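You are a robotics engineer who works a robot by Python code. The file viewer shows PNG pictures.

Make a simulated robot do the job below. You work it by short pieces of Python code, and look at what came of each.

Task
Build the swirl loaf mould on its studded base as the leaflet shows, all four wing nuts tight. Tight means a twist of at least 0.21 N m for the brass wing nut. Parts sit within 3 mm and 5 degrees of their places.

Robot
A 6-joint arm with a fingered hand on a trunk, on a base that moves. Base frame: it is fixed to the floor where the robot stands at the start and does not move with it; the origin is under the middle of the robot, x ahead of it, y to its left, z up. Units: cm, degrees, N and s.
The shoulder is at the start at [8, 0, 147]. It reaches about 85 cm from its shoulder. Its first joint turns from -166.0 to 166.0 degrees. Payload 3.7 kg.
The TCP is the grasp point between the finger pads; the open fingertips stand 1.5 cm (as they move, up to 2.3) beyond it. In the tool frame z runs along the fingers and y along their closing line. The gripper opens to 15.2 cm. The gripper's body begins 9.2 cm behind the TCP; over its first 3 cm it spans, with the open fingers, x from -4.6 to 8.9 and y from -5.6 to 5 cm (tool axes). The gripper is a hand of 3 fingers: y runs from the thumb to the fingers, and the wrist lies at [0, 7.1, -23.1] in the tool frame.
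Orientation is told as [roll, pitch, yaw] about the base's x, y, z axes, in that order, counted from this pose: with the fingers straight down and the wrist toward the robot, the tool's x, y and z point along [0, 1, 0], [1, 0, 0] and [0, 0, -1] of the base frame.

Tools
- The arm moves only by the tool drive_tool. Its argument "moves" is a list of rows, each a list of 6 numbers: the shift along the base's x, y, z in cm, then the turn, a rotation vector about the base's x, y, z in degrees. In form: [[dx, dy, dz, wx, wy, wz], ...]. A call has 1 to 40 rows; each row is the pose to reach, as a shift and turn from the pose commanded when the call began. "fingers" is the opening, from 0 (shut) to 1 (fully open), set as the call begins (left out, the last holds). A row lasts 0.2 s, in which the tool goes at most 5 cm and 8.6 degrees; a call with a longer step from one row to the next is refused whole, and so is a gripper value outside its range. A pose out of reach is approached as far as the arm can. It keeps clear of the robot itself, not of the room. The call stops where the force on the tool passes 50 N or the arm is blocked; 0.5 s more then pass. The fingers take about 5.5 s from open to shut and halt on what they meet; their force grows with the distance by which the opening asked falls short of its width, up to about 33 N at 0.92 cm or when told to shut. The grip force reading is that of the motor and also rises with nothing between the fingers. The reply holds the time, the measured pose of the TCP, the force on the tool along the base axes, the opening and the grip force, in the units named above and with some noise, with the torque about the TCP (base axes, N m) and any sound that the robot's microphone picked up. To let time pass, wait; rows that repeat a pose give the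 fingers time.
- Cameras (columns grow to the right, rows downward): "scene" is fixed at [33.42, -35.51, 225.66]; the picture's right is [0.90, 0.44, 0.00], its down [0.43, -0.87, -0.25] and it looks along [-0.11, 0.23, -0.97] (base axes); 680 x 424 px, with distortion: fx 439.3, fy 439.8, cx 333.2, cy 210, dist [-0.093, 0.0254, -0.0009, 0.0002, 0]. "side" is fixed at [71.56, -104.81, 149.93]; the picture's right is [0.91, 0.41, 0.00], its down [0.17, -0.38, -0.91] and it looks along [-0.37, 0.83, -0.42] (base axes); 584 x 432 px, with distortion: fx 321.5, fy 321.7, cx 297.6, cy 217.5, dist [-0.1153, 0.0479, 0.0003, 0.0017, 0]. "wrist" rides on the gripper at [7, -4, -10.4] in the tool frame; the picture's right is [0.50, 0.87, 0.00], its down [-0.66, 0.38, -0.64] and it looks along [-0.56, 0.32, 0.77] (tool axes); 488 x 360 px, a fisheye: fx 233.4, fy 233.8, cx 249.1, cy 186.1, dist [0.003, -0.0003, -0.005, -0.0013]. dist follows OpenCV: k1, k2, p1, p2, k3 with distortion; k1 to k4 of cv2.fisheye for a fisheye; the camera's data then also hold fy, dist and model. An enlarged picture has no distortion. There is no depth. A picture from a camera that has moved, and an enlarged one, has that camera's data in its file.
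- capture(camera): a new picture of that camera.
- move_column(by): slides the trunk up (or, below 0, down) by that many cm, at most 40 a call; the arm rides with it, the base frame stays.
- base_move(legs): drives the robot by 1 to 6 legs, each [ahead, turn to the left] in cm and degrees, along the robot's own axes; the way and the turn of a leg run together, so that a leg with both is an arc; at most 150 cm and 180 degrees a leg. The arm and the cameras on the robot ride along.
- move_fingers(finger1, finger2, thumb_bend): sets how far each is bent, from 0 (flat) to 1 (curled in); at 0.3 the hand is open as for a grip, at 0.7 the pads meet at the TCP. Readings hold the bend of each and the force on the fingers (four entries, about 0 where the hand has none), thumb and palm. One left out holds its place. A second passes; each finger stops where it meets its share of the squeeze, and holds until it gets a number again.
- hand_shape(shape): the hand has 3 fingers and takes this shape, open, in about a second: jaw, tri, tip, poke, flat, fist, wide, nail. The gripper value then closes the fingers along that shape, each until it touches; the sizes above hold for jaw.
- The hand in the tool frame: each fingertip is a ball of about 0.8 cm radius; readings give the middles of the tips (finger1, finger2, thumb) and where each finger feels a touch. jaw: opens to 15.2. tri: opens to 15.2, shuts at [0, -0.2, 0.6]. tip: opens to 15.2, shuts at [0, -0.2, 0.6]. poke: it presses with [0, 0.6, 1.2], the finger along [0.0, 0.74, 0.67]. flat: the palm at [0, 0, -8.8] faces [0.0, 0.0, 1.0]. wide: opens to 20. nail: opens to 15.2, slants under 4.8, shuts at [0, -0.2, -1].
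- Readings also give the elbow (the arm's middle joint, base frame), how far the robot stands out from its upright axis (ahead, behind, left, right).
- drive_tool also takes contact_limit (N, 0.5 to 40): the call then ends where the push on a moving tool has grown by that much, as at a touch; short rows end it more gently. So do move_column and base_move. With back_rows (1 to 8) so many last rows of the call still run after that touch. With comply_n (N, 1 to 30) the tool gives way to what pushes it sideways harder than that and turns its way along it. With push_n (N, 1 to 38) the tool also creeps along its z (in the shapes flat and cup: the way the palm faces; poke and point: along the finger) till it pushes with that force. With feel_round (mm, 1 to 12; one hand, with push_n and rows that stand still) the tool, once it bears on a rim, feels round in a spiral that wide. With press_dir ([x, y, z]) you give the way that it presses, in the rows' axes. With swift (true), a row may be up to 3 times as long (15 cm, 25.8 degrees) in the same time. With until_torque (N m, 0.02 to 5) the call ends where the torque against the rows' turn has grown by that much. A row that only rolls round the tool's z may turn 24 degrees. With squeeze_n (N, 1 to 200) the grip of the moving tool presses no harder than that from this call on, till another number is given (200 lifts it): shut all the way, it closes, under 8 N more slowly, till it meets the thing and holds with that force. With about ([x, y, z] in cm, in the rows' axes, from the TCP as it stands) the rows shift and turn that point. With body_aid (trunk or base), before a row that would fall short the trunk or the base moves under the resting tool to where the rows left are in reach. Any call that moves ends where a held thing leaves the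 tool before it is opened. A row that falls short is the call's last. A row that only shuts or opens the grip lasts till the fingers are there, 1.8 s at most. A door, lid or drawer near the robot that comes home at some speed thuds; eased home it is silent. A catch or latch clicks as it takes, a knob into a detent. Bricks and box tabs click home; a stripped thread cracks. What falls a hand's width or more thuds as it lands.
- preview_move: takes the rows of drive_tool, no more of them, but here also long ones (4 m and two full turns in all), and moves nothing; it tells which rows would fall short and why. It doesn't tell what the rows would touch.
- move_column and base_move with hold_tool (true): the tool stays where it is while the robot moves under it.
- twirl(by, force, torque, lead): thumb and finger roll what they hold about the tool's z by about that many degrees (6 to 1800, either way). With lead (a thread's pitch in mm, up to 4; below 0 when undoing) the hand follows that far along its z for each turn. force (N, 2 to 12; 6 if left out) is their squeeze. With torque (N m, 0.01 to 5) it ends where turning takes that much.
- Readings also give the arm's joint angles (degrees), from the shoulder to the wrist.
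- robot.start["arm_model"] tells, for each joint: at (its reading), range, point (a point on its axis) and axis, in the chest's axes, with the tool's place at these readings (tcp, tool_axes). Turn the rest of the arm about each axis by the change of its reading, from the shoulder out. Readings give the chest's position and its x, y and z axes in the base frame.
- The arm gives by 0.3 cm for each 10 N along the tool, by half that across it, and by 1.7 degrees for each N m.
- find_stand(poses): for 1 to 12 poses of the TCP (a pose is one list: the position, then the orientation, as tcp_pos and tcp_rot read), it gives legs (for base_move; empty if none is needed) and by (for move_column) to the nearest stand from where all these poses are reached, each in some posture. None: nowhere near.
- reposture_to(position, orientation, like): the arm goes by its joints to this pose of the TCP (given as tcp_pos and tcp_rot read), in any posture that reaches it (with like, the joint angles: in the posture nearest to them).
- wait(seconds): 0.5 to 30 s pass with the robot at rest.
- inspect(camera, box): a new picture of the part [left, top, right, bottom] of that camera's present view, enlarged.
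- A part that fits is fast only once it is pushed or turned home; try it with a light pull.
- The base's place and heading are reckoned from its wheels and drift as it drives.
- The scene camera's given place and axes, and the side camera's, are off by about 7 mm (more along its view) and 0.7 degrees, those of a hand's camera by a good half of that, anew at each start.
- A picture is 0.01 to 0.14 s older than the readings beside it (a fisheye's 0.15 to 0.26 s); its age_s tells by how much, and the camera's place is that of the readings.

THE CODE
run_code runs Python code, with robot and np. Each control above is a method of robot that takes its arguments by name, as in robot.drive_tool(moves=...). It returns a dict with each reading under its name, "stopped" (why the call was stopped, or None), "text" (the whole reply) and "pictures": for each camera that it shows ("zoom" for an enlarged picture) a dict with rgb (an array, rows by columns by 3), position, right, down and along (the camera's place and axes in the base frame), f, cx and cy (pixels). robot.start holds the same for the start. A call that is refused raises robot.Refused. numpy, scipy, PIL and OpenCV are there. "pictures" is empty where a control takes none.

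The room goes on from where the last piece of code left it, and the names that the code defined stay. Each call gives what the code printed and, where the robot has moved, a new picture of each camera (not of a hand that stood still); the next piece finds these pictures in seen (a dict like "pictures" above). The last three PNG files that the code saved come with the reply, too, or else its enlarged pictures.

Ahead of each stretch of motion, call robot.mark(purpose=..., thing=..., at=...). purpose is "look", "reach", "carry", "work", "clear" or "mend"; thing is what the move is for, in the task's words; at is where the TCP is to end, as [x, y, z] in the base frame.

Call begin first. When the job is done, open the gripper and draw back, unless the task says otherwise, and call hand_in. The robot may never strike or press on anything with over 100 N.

Request:
begin()

```text
The code runs in /workdir/runs/start0.
clock: 0.0
tcp_pos: [32.92, 0.01, 79.87]
tcp_rot: [-0.1, 0.0, -0.1]
force: [1.4, -0.2, 0.4]
wrist_torque: [0.02, -0.01, -0.02]
gripper_width: 15.18
finger_force: 0.0
shape: jaw
bend: [0.3, 0.3, 0.3]
finger forces: [0.0, 0.1, 0.0, 0.0, 0.1, 0.0]
fingertips: [[7.32, 4.21, 0.52], [-7.28, 4.23, 0.59], [0.04, -8.37, 0.59]]
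joint angles: [0.0, 7.5, 0.0, 66.2, 0.0, -113.7, 0.0]
elbow: [16.03, -0.05, 113.48]
trunk travel left (down, up): [-83.0, 1.0]
robot x, y, heading: [-0.17, -0.15, 0.0]
stands out: [45.1, 26.8, 30.4, 30.4]
chest position: [0.02, -0.11, 147.0]
chest axes: [[1.0, 0.0, 0.0], [0.0, 1.0, 0.0], [0.0, 0.0, 1.0]]
at 0 s; pictures: scene, wrist, side
```

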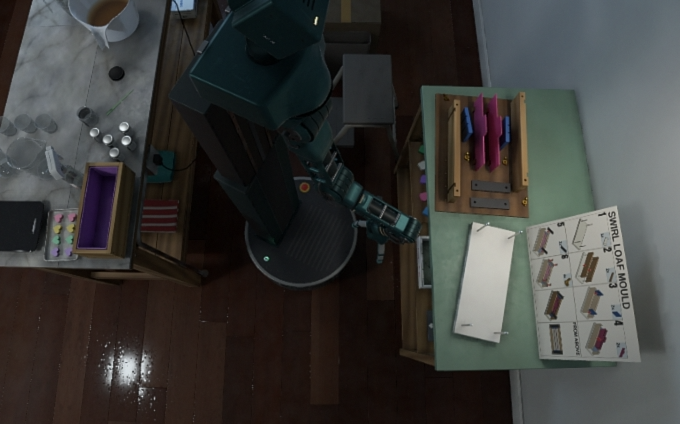

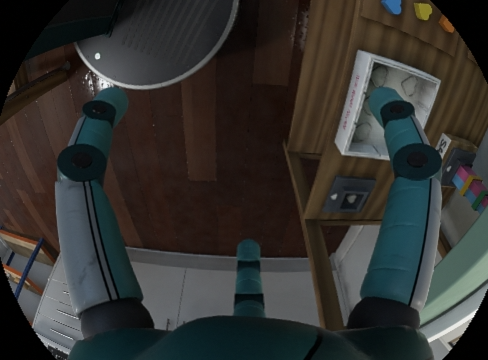

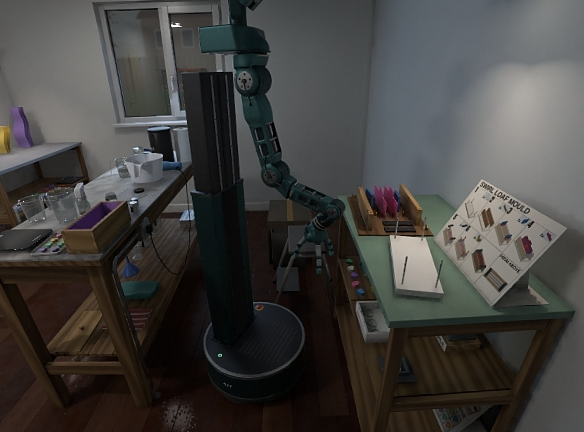

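```python
import json
print(robot.start.keys())
print(robot.start["arm_model"])
for k,p in robot.start["pictures"].items():
    print(k,{a:(b if a!='rgb' else b.shape) for a,b in p.items()})
r1=robot.inspect(camera="scene",box=[520,195,650,370])
r2=robot.inspect(camera="scene",box=[420,80,550,225])
r3=robot.inspect(camera="side",box=[425,170,575,315])
for r in (r1,r2,r3):
    p=r["pictures"]["zoom"]
    print({a:(b if a!='rgb' else b.shape) for a,b in p.items()})
```

```text
dict_keys(['stopped', 'text', 'clock', 'tcp_pos', 'tcp_rot', 'force', 'wrist_torque', 'gripper_width', 'finger_force', 'shape', 'bend', 'finger forces', 'fingertips', 'joint angles', 'elbow', 'trunk travel left (down, up)', 'robot x, y, heading', 'stands out', 'chest position', 'chest axes', 'pictures', 'arm_model'])
{'at': [0.0, 7.49, 0.0, 66.17, -0.02, -113.66, -0.05], 'range': [[-164.0, 164.0], [-66.0, 124.0], [0.0, 0.0], [2.0, 147.0], [-164.0, 164.0], [-115.0, 55.0], [-172.0, 172.0]], 'point': [[8.0, 0.0, 9.83], [8.0, 0.0, 0.01], [9.33, 0.0, -10.15], [15.92, 0.0, -33.38], [22.97, 0.0, -39.1], [40.05, 0.0, -44.1], [35.55, 0.0, -49.47]], 'axis': [[0.0, 0.0, -1.0], [0.0, -1.0, 0.0], [0.0, 0.0, 0.0], [0.0, -1.0, 0.0], [0.9596, 0.0, -0.2814], [0.0002, -1.0, 0.0004], [-0.6428, -0.0004, -0.766]], 'slides': [False, False, False, False, False, False, False], 'tcp': [32.98, 0.0, -67.16], 'tool_axes': [[-0.0008, 1.0, 0.0002], [1.0, 0.0008, 0.0], [0.0, 0.0002, -1.0]]}
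scene {'position': array([ 33.42, -35.51, 225.66]), 'right': array([0.8983, 0.4395, 0.    ]), 'down': array([ 0.4251, -0.8689, -0.2535]), 'along': array([-0.1114,  0.2277, -0.9673]), 'f': 439.3, 'cx': 333.2, 'cy': 210.0, 'fy': 439.8, 'dist': array([-0.093 ,  0.0254, -0.0009,  0.0002,  0.    ]), 'model': 'radial', 'age_s': 0.076, 'rgb': (424, 680, 3)}
wrist {'position': array([29.12,  7.09, 90.3 ]), 'right': array([8.667e-01, 4.988e-01, 4.000e-04]), 'down': array([ 0.3812, -0.6629,  0.6445]), 'along': array([ 0.3217, -0.5585, -0.7647]), 'f': 233.4, 'cx': 249.1, 'cy': 186.1, 'fy': 233.8, 'dist': array([ 0.003 , -0.0003, -0.005 , -0.0013]), 'model': 'fisheye', 'age_s': 0.213, 'rgb': (360, 488, 3)}
side {'position': array([  71.56, -104.81,  149.93]), 'right': array([0.9131, 0.4078, 0.    ]), 'down': array([ 0.1711, -0.3832, -0.9077]), 'along': array([-0.3702,  0.8288, -0.4196]), 'f': 321.5, 'cx': 297.6, 'cy': 217.5, 'fy': 321.7, 'dist': array([-0.1153,  0.0479,  0.0003,  0.0017,  0.    ]), 'model': 'radial', 'age_s': 0.034, 'rgb': (432, 584, 3)}
{'position': array([ 33.42, -35.51, 225.66]), 'right': array([0.8983, 0.4395, 0.    ]), 'down': array([ 0.4251, -0.8689, -0.2535]), 'along': array([-0.1114,  0.2277, -0.9673]), 'f': 1006.5, 'cx': -182.0, 'cy': 35.3, 'age_s': 0.076, 'rgb': (423, 680, 3)}
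{'position': array([ 33.42, -35.51, 225.66]), 'right': array([0.8983, 0.4395, 0.    ]), 'down': array([ 0.4251, -0.8689, -0.2535]), 'along': array([-0.1114,  0.2277, -0.9673]), 'f': 1248.8, 'cx': -101.1, 'cy': 379.4, 'age_s': 0.076, 'rgb': (423, 680, 3)}
{'position': array([  71.56, -104.81,  149.93]), 'right': array([0.9131, 0.4078, 0.    ]), 'down': array([ 0.1711, -0.3832, -0.9077]), 'along': array([-0.3702,  0.8288, -0.4196]), 'f': 907.6, 'cx': -308.0, 'cy': 142.9, 'age_s': 0.034, 'rgb': (436, 584, 3)}
at 0 s; pictures: 002_zoom.png, 003_zoom.png, 004_zoom.png
```

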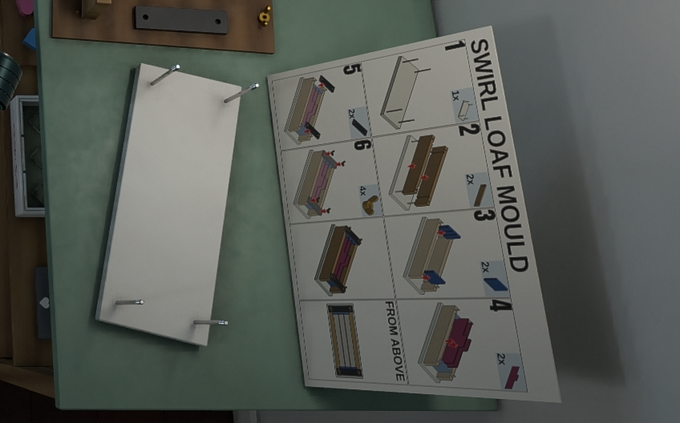

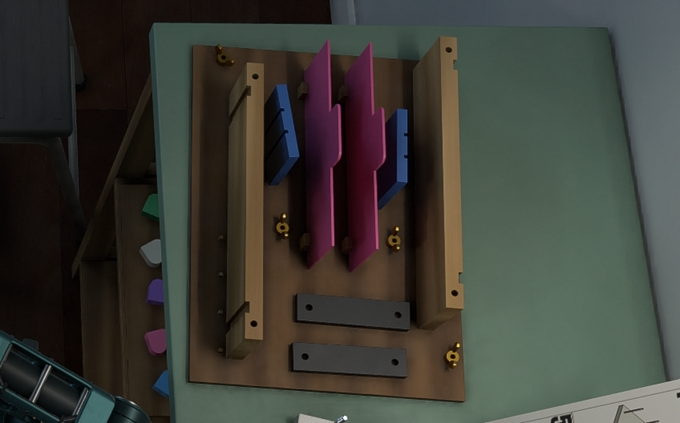

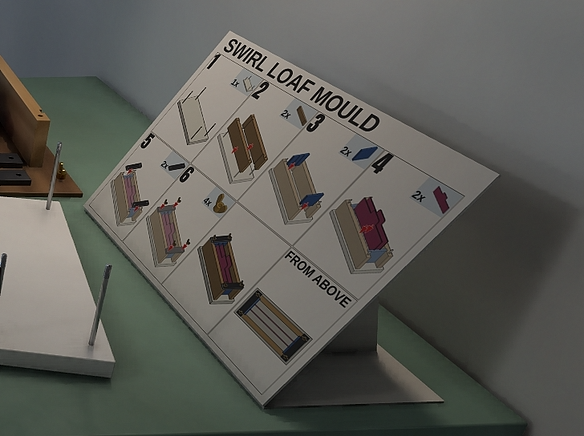

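```python
from PIL import Image
import cv2
def zoom(cam,box):
    return robot.inspect(camera=cam,box=[float(b) for b in box])["pictures"]["zoom"]
def save(a,name,s=1.0,rot=0,gain=1.0):
    a=np.clip(np.asarray(a).astype(float)*gain,0,255).astype(np.uint8)
    if rot: a=np.ascontiguousarray(np.rot90(a,rot))
    if s!=1: a=cv2.resize(a,None,fx=s,fy=s,interpolation=cv2.INTER_CUBIC)
    Image.fromarray(a).save(name)
za=zoom("scene",[525,208,625,272]); zb=zoom("scene",[527,258,631,322]); zc=zoom("scene",[530,300,636,366])
save(za['rgb'],'a.png',1.7,1,1.4);save(zb['rgb'],'b.png',1.7,1,1.4);save(zc['rgb'],'c.png',1.7,1,1.4)
print(za['f'])
```

```text
2746.6
at 0 s; pictures: a.png, b.png, c.png
```

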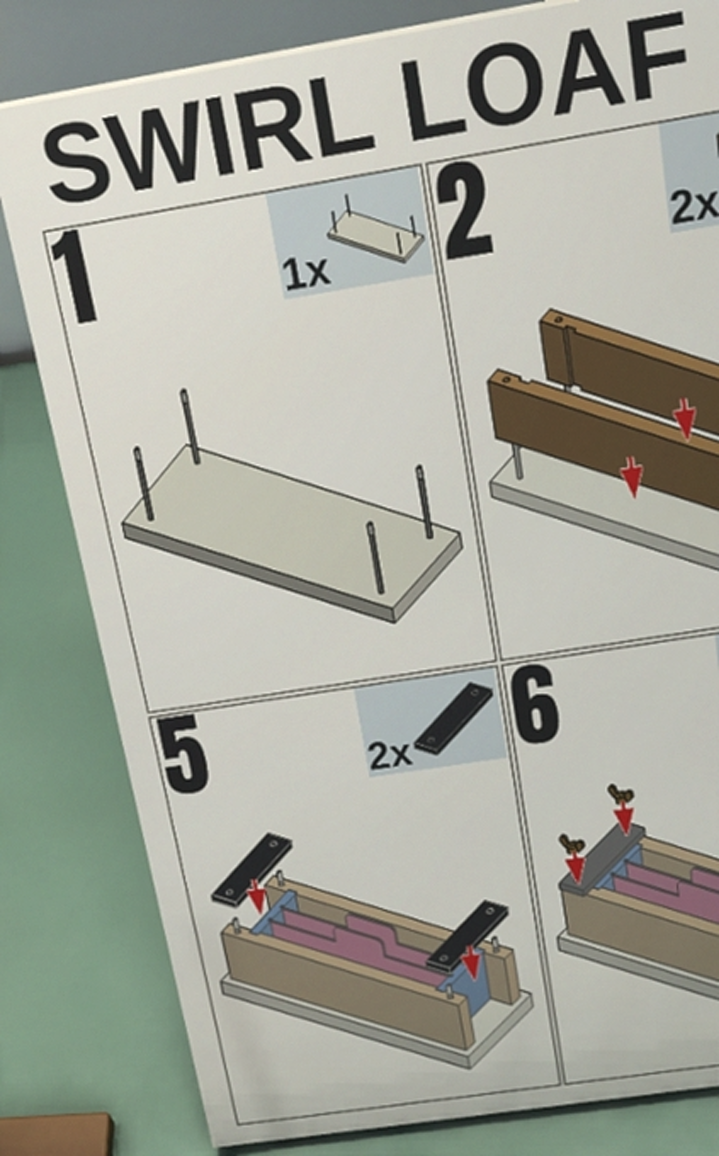

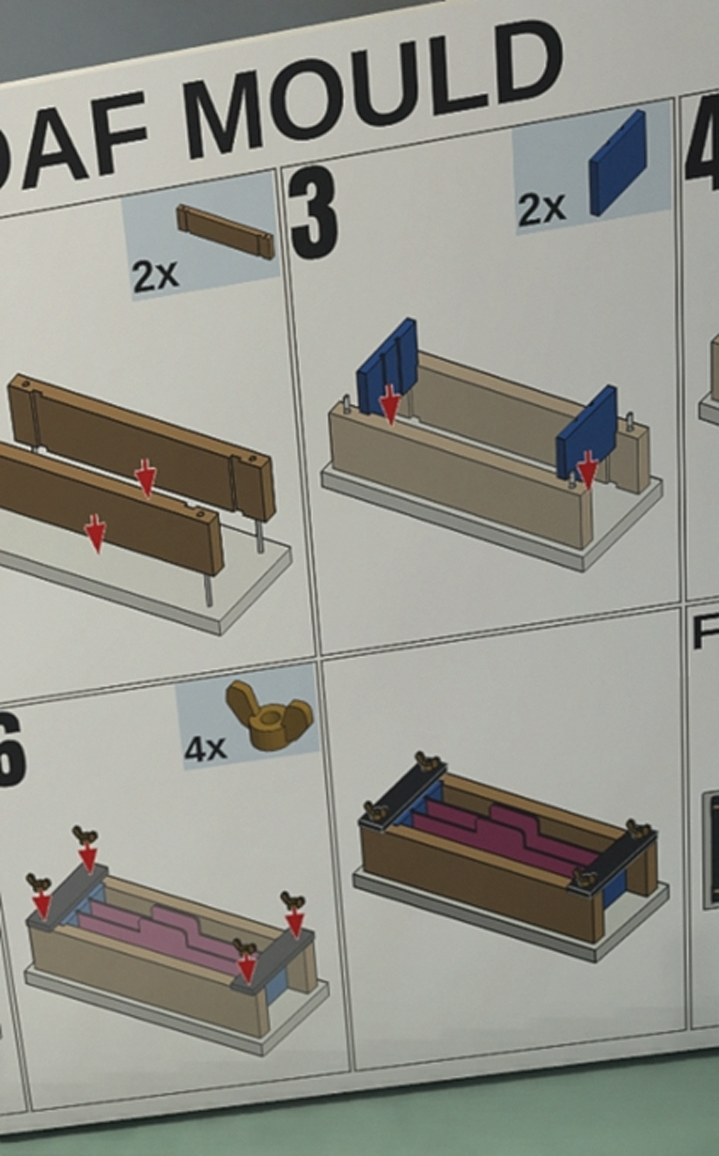

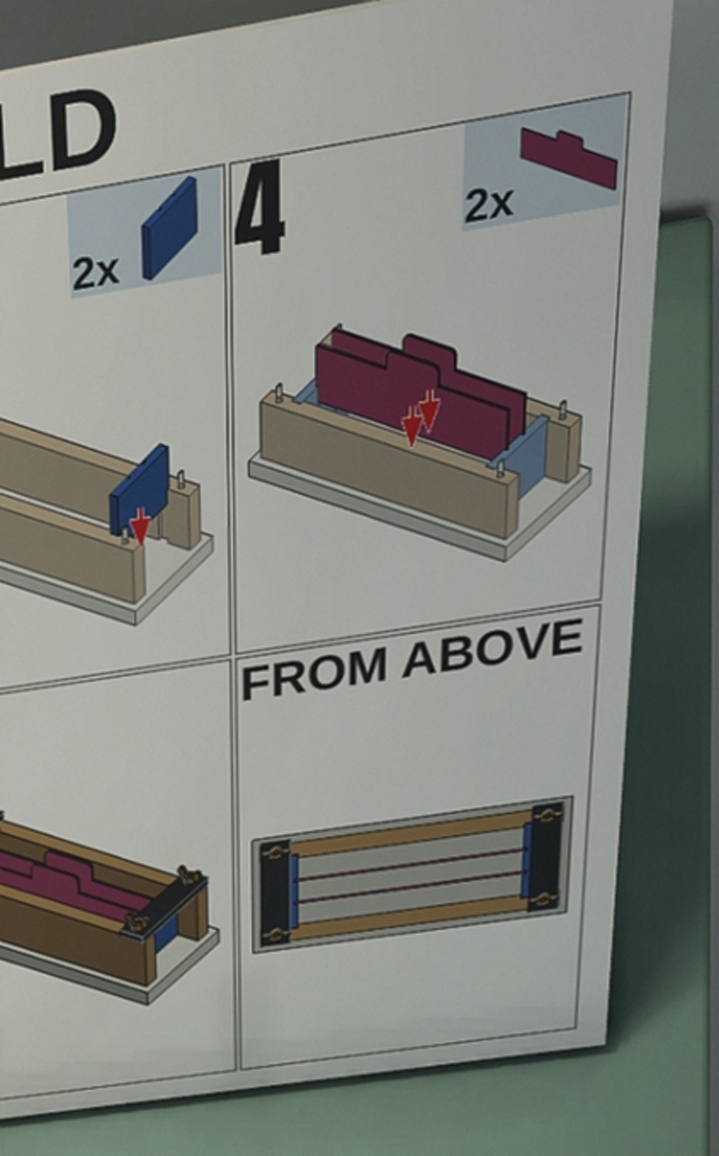

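```python
s1=zoom("scene",[430,88,536,154]); s2=zoom("scene",[430,152,536,220]); d1=zoom("side",[345,175,440,243])
save(s1['rgb'],'a.png',2,0,1.7);save(s2['rgb'],'b.png',2,0,1.7);save(d1['rgb'],'c.png',2,0,2.0)
for p in (s1,s2,d1): print(p['f'],p['cx'],p['cy'],p['rgb'].shape)
```

```text
2698.3 -597.8 767.9 (423, 680, 3)
2681.2 -588.7 360.5 (423, 680, 3)
1916.5 -283.1 270.2 (436, 584, 3)
at 0 s; pictures: a.png, b.png, c.png
```

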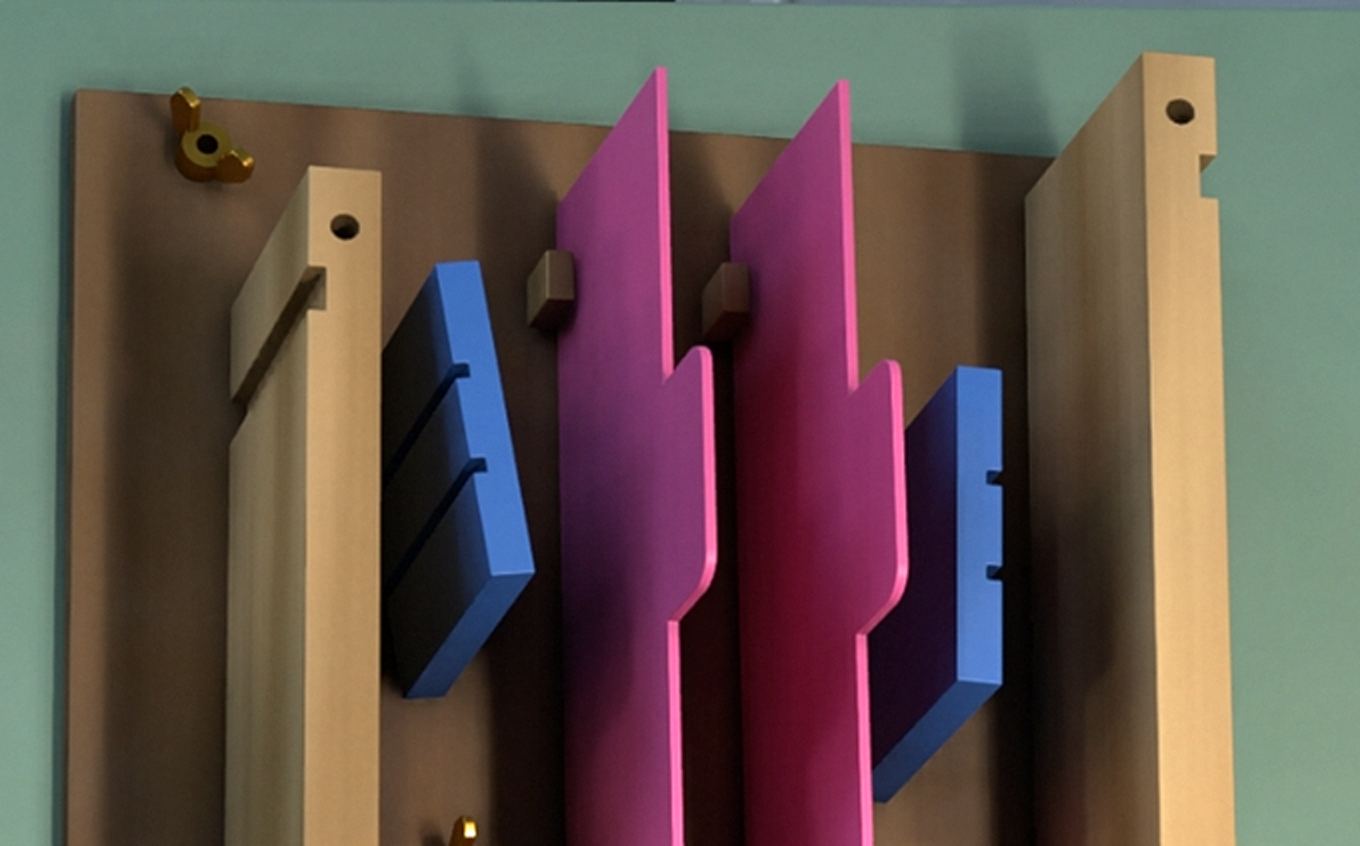

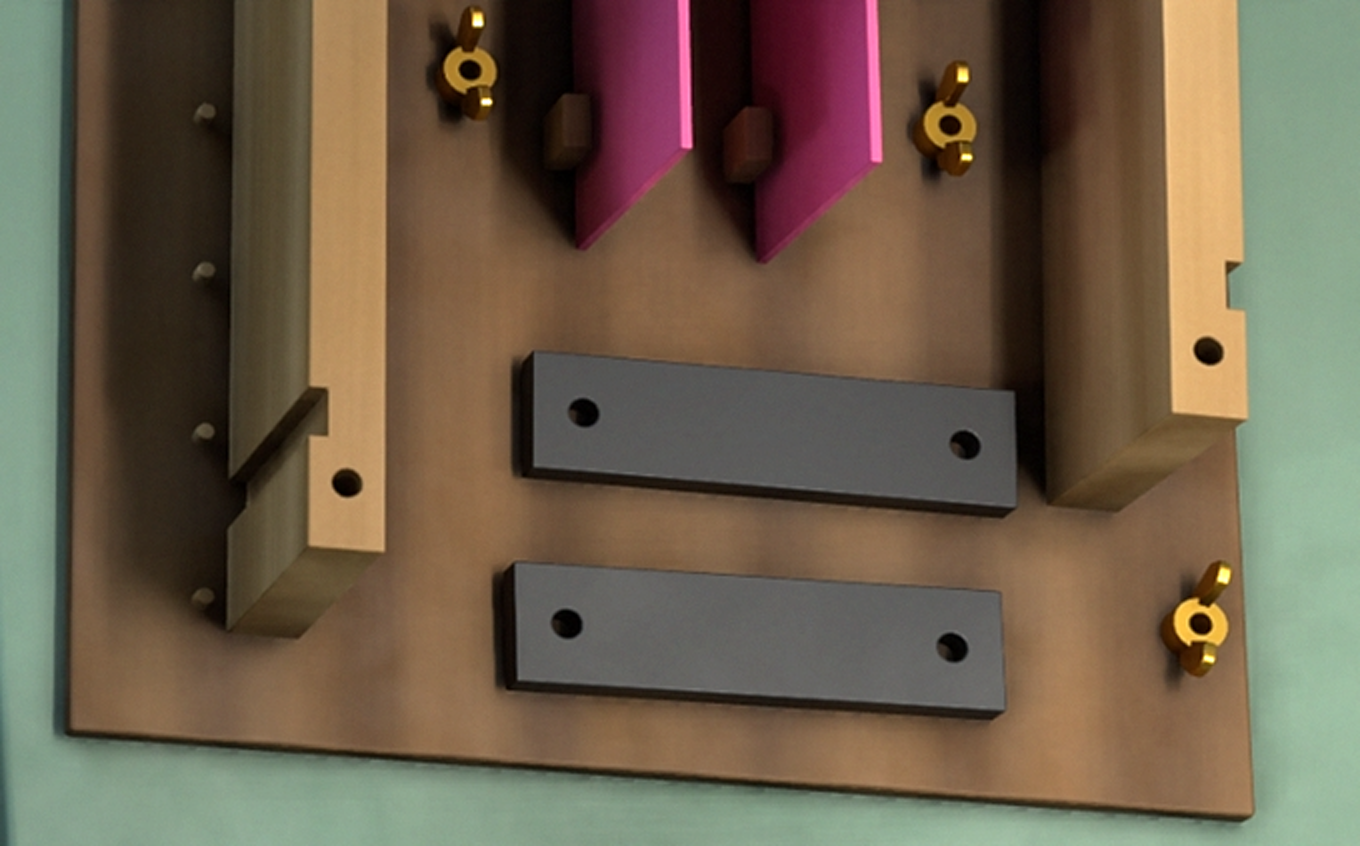

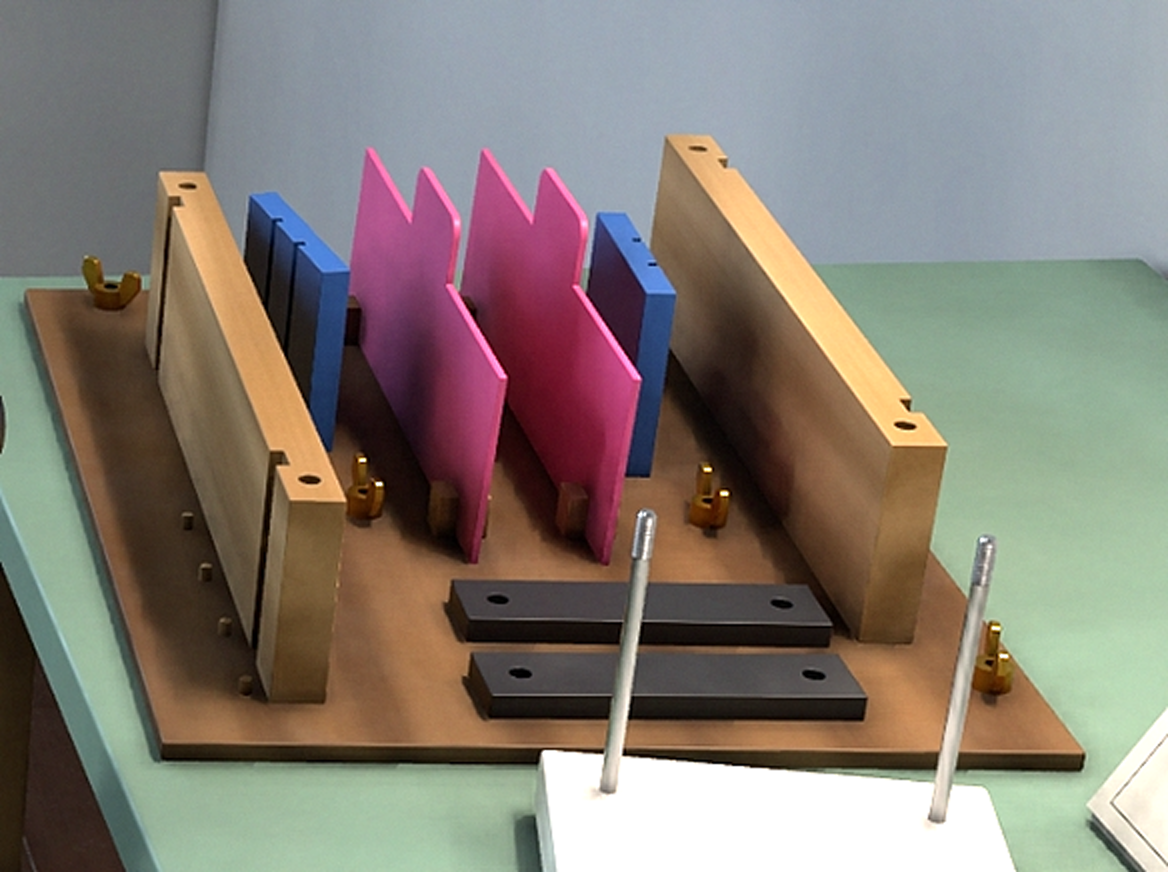

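```python
s3=zoom("scene",[440,212,546,278]); s4=zoom("scene",[432,290,538,356]); d2=zoom("side",[365,225,470,305])
save(s3['rgb'],'a.png',2,0,1.2);save(s4['rgb'],'b.png',2,0,1.2);save(d2['rgb'],'c.png',2,0,1.4)
for p in (s3,s4,d2): print(p['f'],p['cx'],p['cy'],p['rgb'].shape)
```

```text
2702.6 -660.5 -8.9 (423, 680, 3)
2660.7 -601.0 -488.0 (423, 680, 3)
1689.2 -355.0 -39.7 (436, 584, 3)
at 0 s; pictures: a.png, b.png, c.png
```

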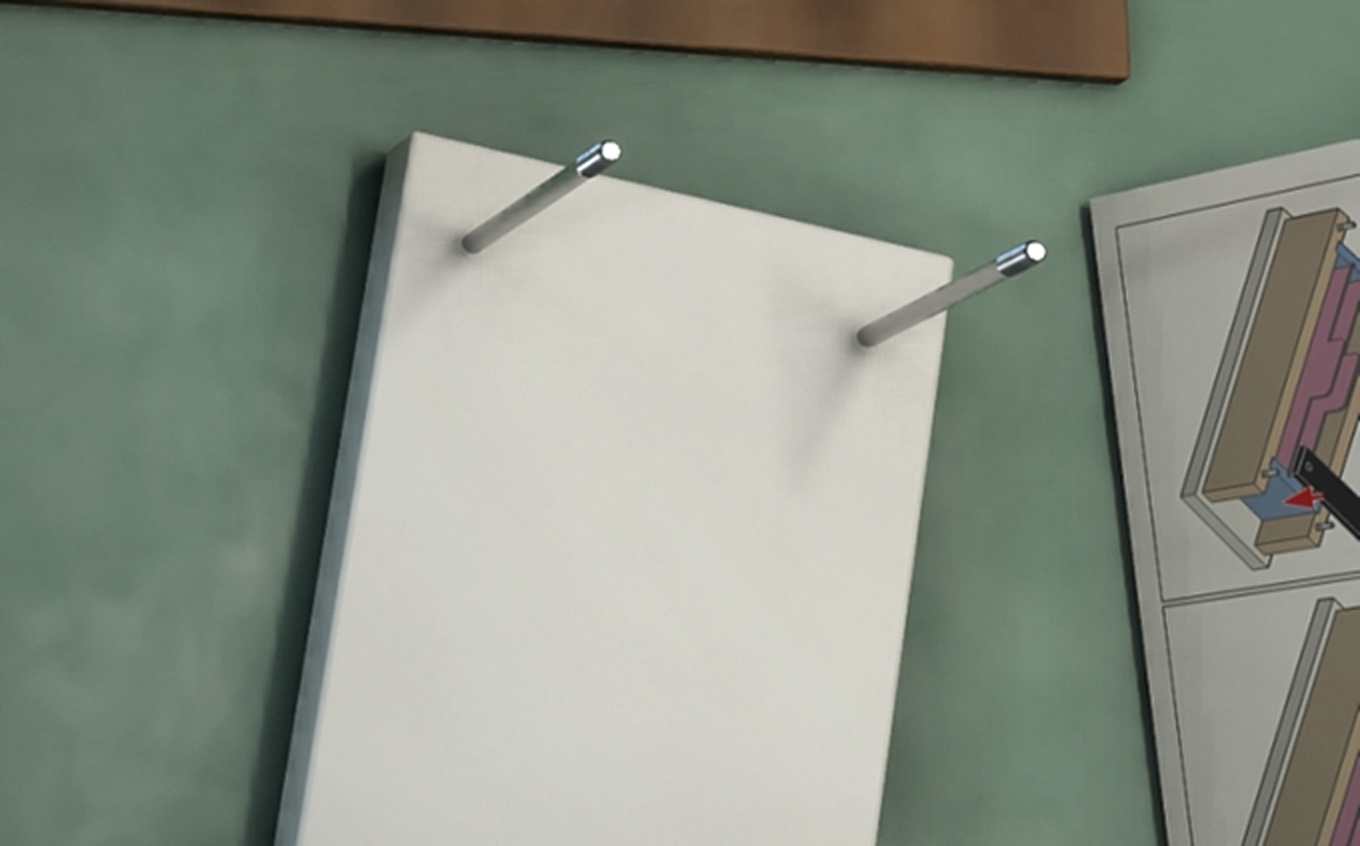

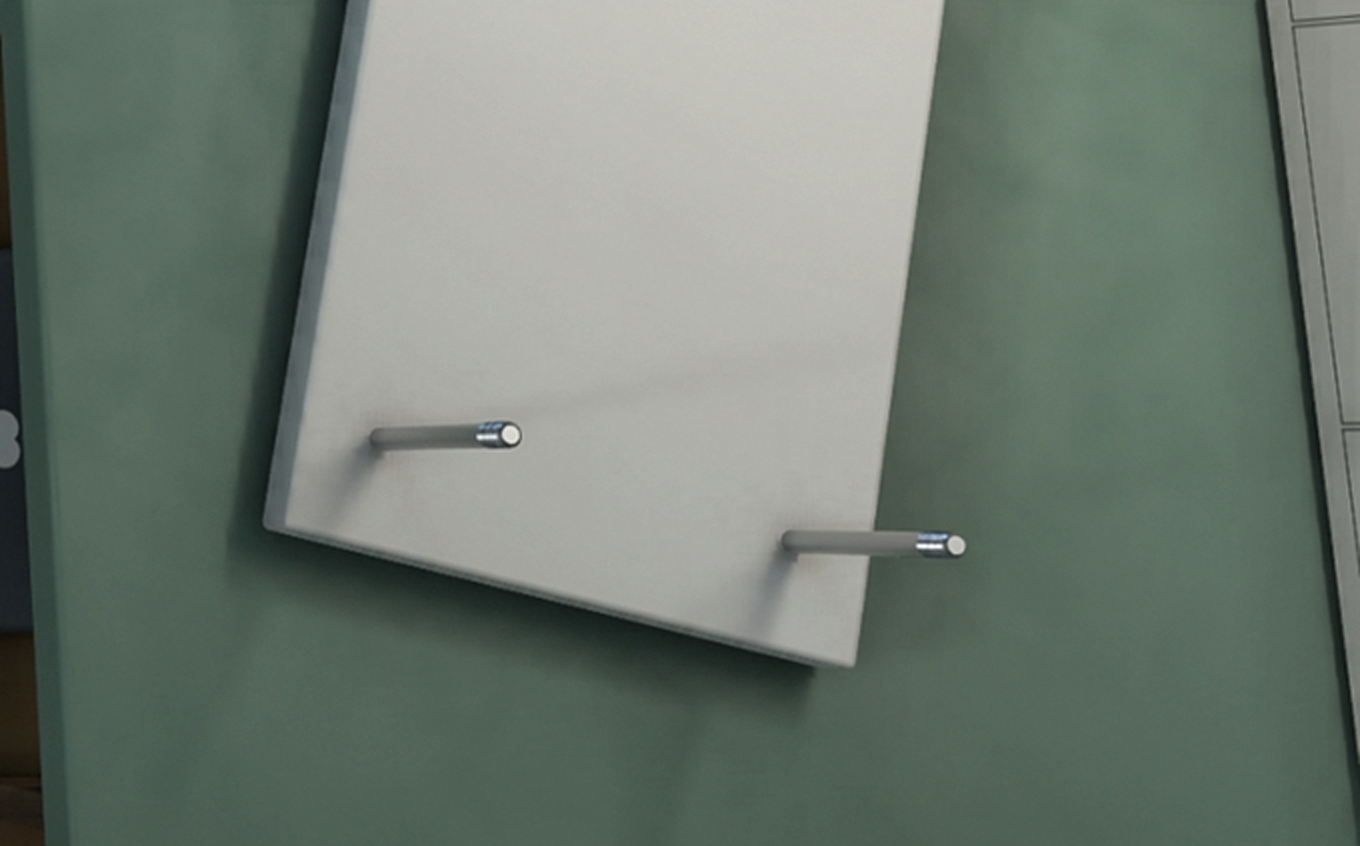

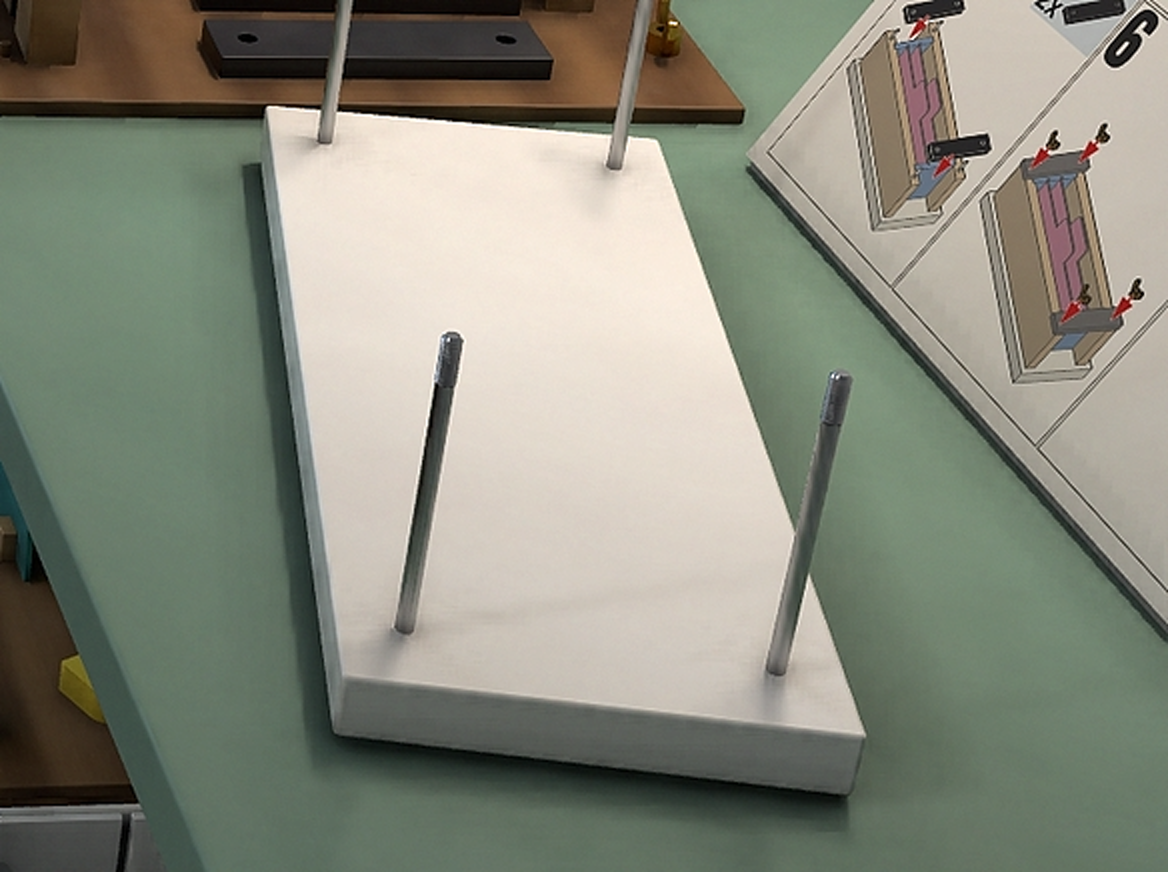

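```python
from scipy.spatial.transform import Rotation as Rot
from scipy.optimize import least_squares
np.set_printoptions(precision=2,suppress=True,linewidth=150)
def camR(p): return np.array([p['right'],p['down'],p['along']]).T
def ortho(R):
    U,_,V=np.linalg.svd(R); return U@V
OBS=[] # (name, cam, pic, u, v)
def meta(p): return {k:v for k,v in p.items() if k!='rgb'}
def add(cam,p,d,s=2):
    for k,(u,v) in d.items(): OBS.append((k,cam,meta(p),(u+.5)/s-.5,(v+.5)/s-.5))
add('scene',s1,dict(Af=(345,226),Bf=(1180,111),n1=(206,144),e1a=(436,263),e1b=(479,261),e1c=(534,572),e1d=(491,575),e2a=(957,366),e2b=(1001,370),e2c=(1002,683),e2d=(958,680),v1f=(661,68),v2f=(843,81),t0=(77,91),
  Aa=(309,167),Ab=(381,171),Ba=(1143,53),Bb=(1214,58)))
add('scene',s2,dict(An=(346,482),Bn=(1208,350),n2=(469,69),n3=(950,124),n4=(1200,623),p1l=(583,412),p1r=(964,444),p2l=(566,623),p2r=(952,647),v1n=(686,148),v2n=(876,162),t1=(70,731),t2=(1253,815),
  Ac=(385,551),Ad=(308,546),Bc=(1248,419),Bd=(1172,413),Ae=(300,638),Be=(1116,511)))
add('side',d1,dict(Af=(187,186),An=(309,479),Bf=(697,148),Bn=(905,426),n1=(111,286),p1l=(497,599),p1r=(781,603),p2l=(520,673),p2r=(813,674),e1a=(249,195),e1b=(276,193),e1c=(349,269),e1d=(322,272),e2a=(597,212),e2b=(626,212),e2c=(675,293),e2d=(645,293),v1f=(370,149),v2f=(486,150),v1n=(503,378),v2n=(637,379),S1=(647,513),S2=(987,538),t0=(26,290),t1=(162,744),t2=(1084,754),
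  Aa=(159,172),Ab=(204,172),Ba=(666,136),Bb=(710,136),Ac=(346,502),Ad=(287,501),Bc=(947,445),Bd=(890,445),Ae=(325,702),Be=(912,642)))
add('scene',s3,dict(S1=(610,151),S2=(1036,251),F1=(470,244),F2=(866,338),c1=(415,131),c2=(953,260)))
add('scene',s4,dict(S3=(511,434),S4=(956,545),F3=(379,438),F4=(790,541),c3=(286,526),c4=(856,665)))
add('side',d2,dict(S3=(452,337),S4=(841,375),F1=(326,140),F2=(615,166),F3=(404,629),F4=(776,671),c1=(267,107),c2=(657,140),c3=(344,676),c4=(865,736)))
CAL={'scene':np.zeros(6),'side':np.zeros(6),'wrist':np.zeros(6)}
def pose(cam,p,cal=None):
    c=(cal or CAL)[cam]; R=ortho(camR(p))
    return np.array(p['position'])+R@c[:3], R@Rot.from_rotvec(np.radians(c[3:])).as_matrix()
def ray(cam,p,u,v,cal=None):
    o,R=pose(cam,p,cal)
    if 'dist' in p:
        K=np.array([[p['f'],0,p['cx']],[0,p['fy'],p['cy']],[0,0,1.]])
        fn=cv2.fisheye.undistortPoints if p['model']=='fisheye' else cv2.undistortPoints
        x,y=fn(np.array([[[u,v]]],float),K,np.array(p['dist'],float))[0,0]
    else: x,y=(u-p['cx'])/p['f'],(v-p['cy'])/p['f']
    d=R@np.array([x,y,1]); return o,d/np.linalg.norm(d)
def proj(cam,p,X,cal=None):
    o,R=pose(cam,p,cal); q=(np.atleast_2d(X)-o)@R
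    if 'dist' in p:
        k=p['dist']
        if p['model']=='fisheye':
            r=np.hypot(q[:,0],q[:,1])+1e-12; th=np.arctan2(r,q[:,2]); td=th*(1+k[0]*th**2+k[1]*th**4+k[2]*th**6+k[3]*th**8)
            out=np.c_[p['f']*td*q[:,0]/r+p['cx'],p['fy']*td*q[:,1]/r+p['cy']]
        else:
            K=np.array([[p['f'],0,p['cx']],[0,p['fy'],p['cy']],[0,0,1.]])
            out=cv2.projectPoints(q,np.zeros(3),np.zeros(3),K,np.array(k,float))[0][:,0]
    else: out=q[:,:2]/q[:,2:]*p['f']+[p['cx'],p['cy']]
    return out[0] if np.ndim(X)==1 else out
def tri(rs):
    A=sum(np.eye(3)-np.outer(d,d) for o,d in rs); b=sum((np.eye(3)-np.outer(d,d))@o for o,d in rs)
    X=np.linalg.solve(A,b); return X,[np.linalg.norm(np.cross(X-o,d)) for o,d in rs]
def onz(r,z): o,d=r; return o+d*(z-o[2])/d[2]
P={}
for n in sorted({o[0] for o in OBS}):
    rs=[ray(*o[1:]) for o in OBS if o[0]==n]
    if len(rs)>1:
        P[n],e=tri(rs); print(n,P[n],np.array(e))
```

```text
Aa [37.63 45.73 96.95] [0.24 0.24]
Ab [39.36 46.44 96.97] [0.25 0.25]
Ac [51.63 15.97 96.67] [0.18 0.18]
Ad [49.82 15.23 96.69] [0.21 0.21]
Ae [51.64 15.79 89.14] [0.12 0.12]
Af [39.11 44.56 96.93] [0.25 0.25]
An [50.08 17.2  96.74] [0.16 0.16]
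Ba [56.27 58.45 97.16] [0.19 0.19]
Bb [57.99 59.11 97.2 ] [0.2 0.2]
Bc [69.82 28.63 96.99] [0.16 0.16]
Bd [68.03 27.95 96.95] [0.18 0.18]
Be [69.77 28.48 89.38] [0.08 0.08]
Bf [57.7  57.22 97.21] [0.2 0.2]
Bn [68.32 29.96 96.93] [0.15 0.15]
F1 [61.82 10.09 90.78] [0.06 0.06]
F2 [71.67 12.19 90.86] [0.09 0.09]
F3 [ 68.37 -18.89  90.62] [0.06 0.06]
F4 [ 78.24 -16.76  90.72] [0.08 0.08]
S1 [ 61.83  10.34 100.48] [0.17 0.17]
S2 [ 71.68  12.45 100.6 ] [0.19 0.19]
S3 [ 68.42 -18.71 100.36] [0.16 0.16]
S4 [ 78.3  -16.56 100.45] [0.18 0.18]
c1 [59.44 12.27 90.58] [0.14 0.14]
c2 [72.94 15.08 90.78] [0.13 0.13]
c3 [ 67.11 -21.83  90.61] [0.06 0.06]
c4 [ 80.65 -18.78  90.69] [0.13 0.13]
e1a [41.67 44.64 96.88] [0.24 0.24]
e1b [42.66 45.15 96.95] [0.24 0.24]
e1c [47.23 37.51 96.97] [0.22 0.22]
e1d [46.28 37.   96.87] [0.21 0.21]
e2a [55.03 47.77 97.08] [0.18 0.18]
e2b [56.1  48.14 97.11] [0.18 0.18]
e2c [59.17 39.89 97.01] [0.2 0.2]
e2d [58.13 39.48 96.99] [0.21 0.21]
n1 [35.06 49.43 90.17] [0.19 0.19]
p1l [55.89 24.5  90.11] [0.14 0.14]
p1r [65.26 28.05 90.23] [0.12 0.12]
p2l [57.64 18.89 90.07] [0.12 0.12]
p2r [66.93 22.67 90.2 ] [0.12 0.12]
t0 [31.18 49.99 89.18] [0.21 0.21]
t1 [47.18 10.84 88.92] [0.13 0.13]
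t2 [75.85 22.27 89.21] [0.12 0.12]
v1f [44.96 52.64 96.81] [0.22 0.22]
v1n [54.54 29.36 96.67] [0.18 0.18]
v2f [49.46 54.4  96.85] [0.18 0.18]
v2n [59.03 31.11 96.73] [0.17 0.17]
at 0 s; pictures: none, as the robot has not moved
```

```python
h1=zoom("side",[270,190,370,285]); h2=zoom("side",[190,200,480,430]); h3=zoom("scene",[230,70,560,380])
save(h1['rgb'],'a.png',2,0,3);save(h2['rgb'],'b.png',2,0,2.5);save(h3['rgb'],'c.png',2,0,2)
sc=robot.start['pictures']['scene']; sd=robot.start['pictures']['side']
for uv in [(421,86),(436,370),(574,90)]: print(onz(ray('scene',sc,*uv),88.5))
# leaflet corners
z1=r1['pictures']['zoom'];z3=r3['pictures']['zoom']
for a,b in [((267,75),(84,206)),((492,26),(229,30)),((561,402),(499,175)),((305,386),(263,405))]:
    print(tri([ray('scene',z1,*a),ray('side',z3,*b)]))
```

```text
[25.59 50.9  88.5 ]
[ 67.03 -34.16  88.5 ]
[75.93 74.92 88.5 ]
(array([76.19, 18.98, 88.87]), [np.float64(0.0673838552508624), np.float64(0.06738385525085248)])
(array([ 89.19,  25.59, 114.29]), [np.float64(0.3059623119059682), np.float64(0.3059623119059445)])
(array([107.58, -10.68, 113.96]), [np.float64(0.26818718921945334), np.float64(0.26818718921941864)])
(array([ 94.31, -17.72,  89.05]), [np.float64(0.09357569176289464), np.float64(0.09357569176289735)])
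at 0 s; pictures: a.png, b.png, c.png
```

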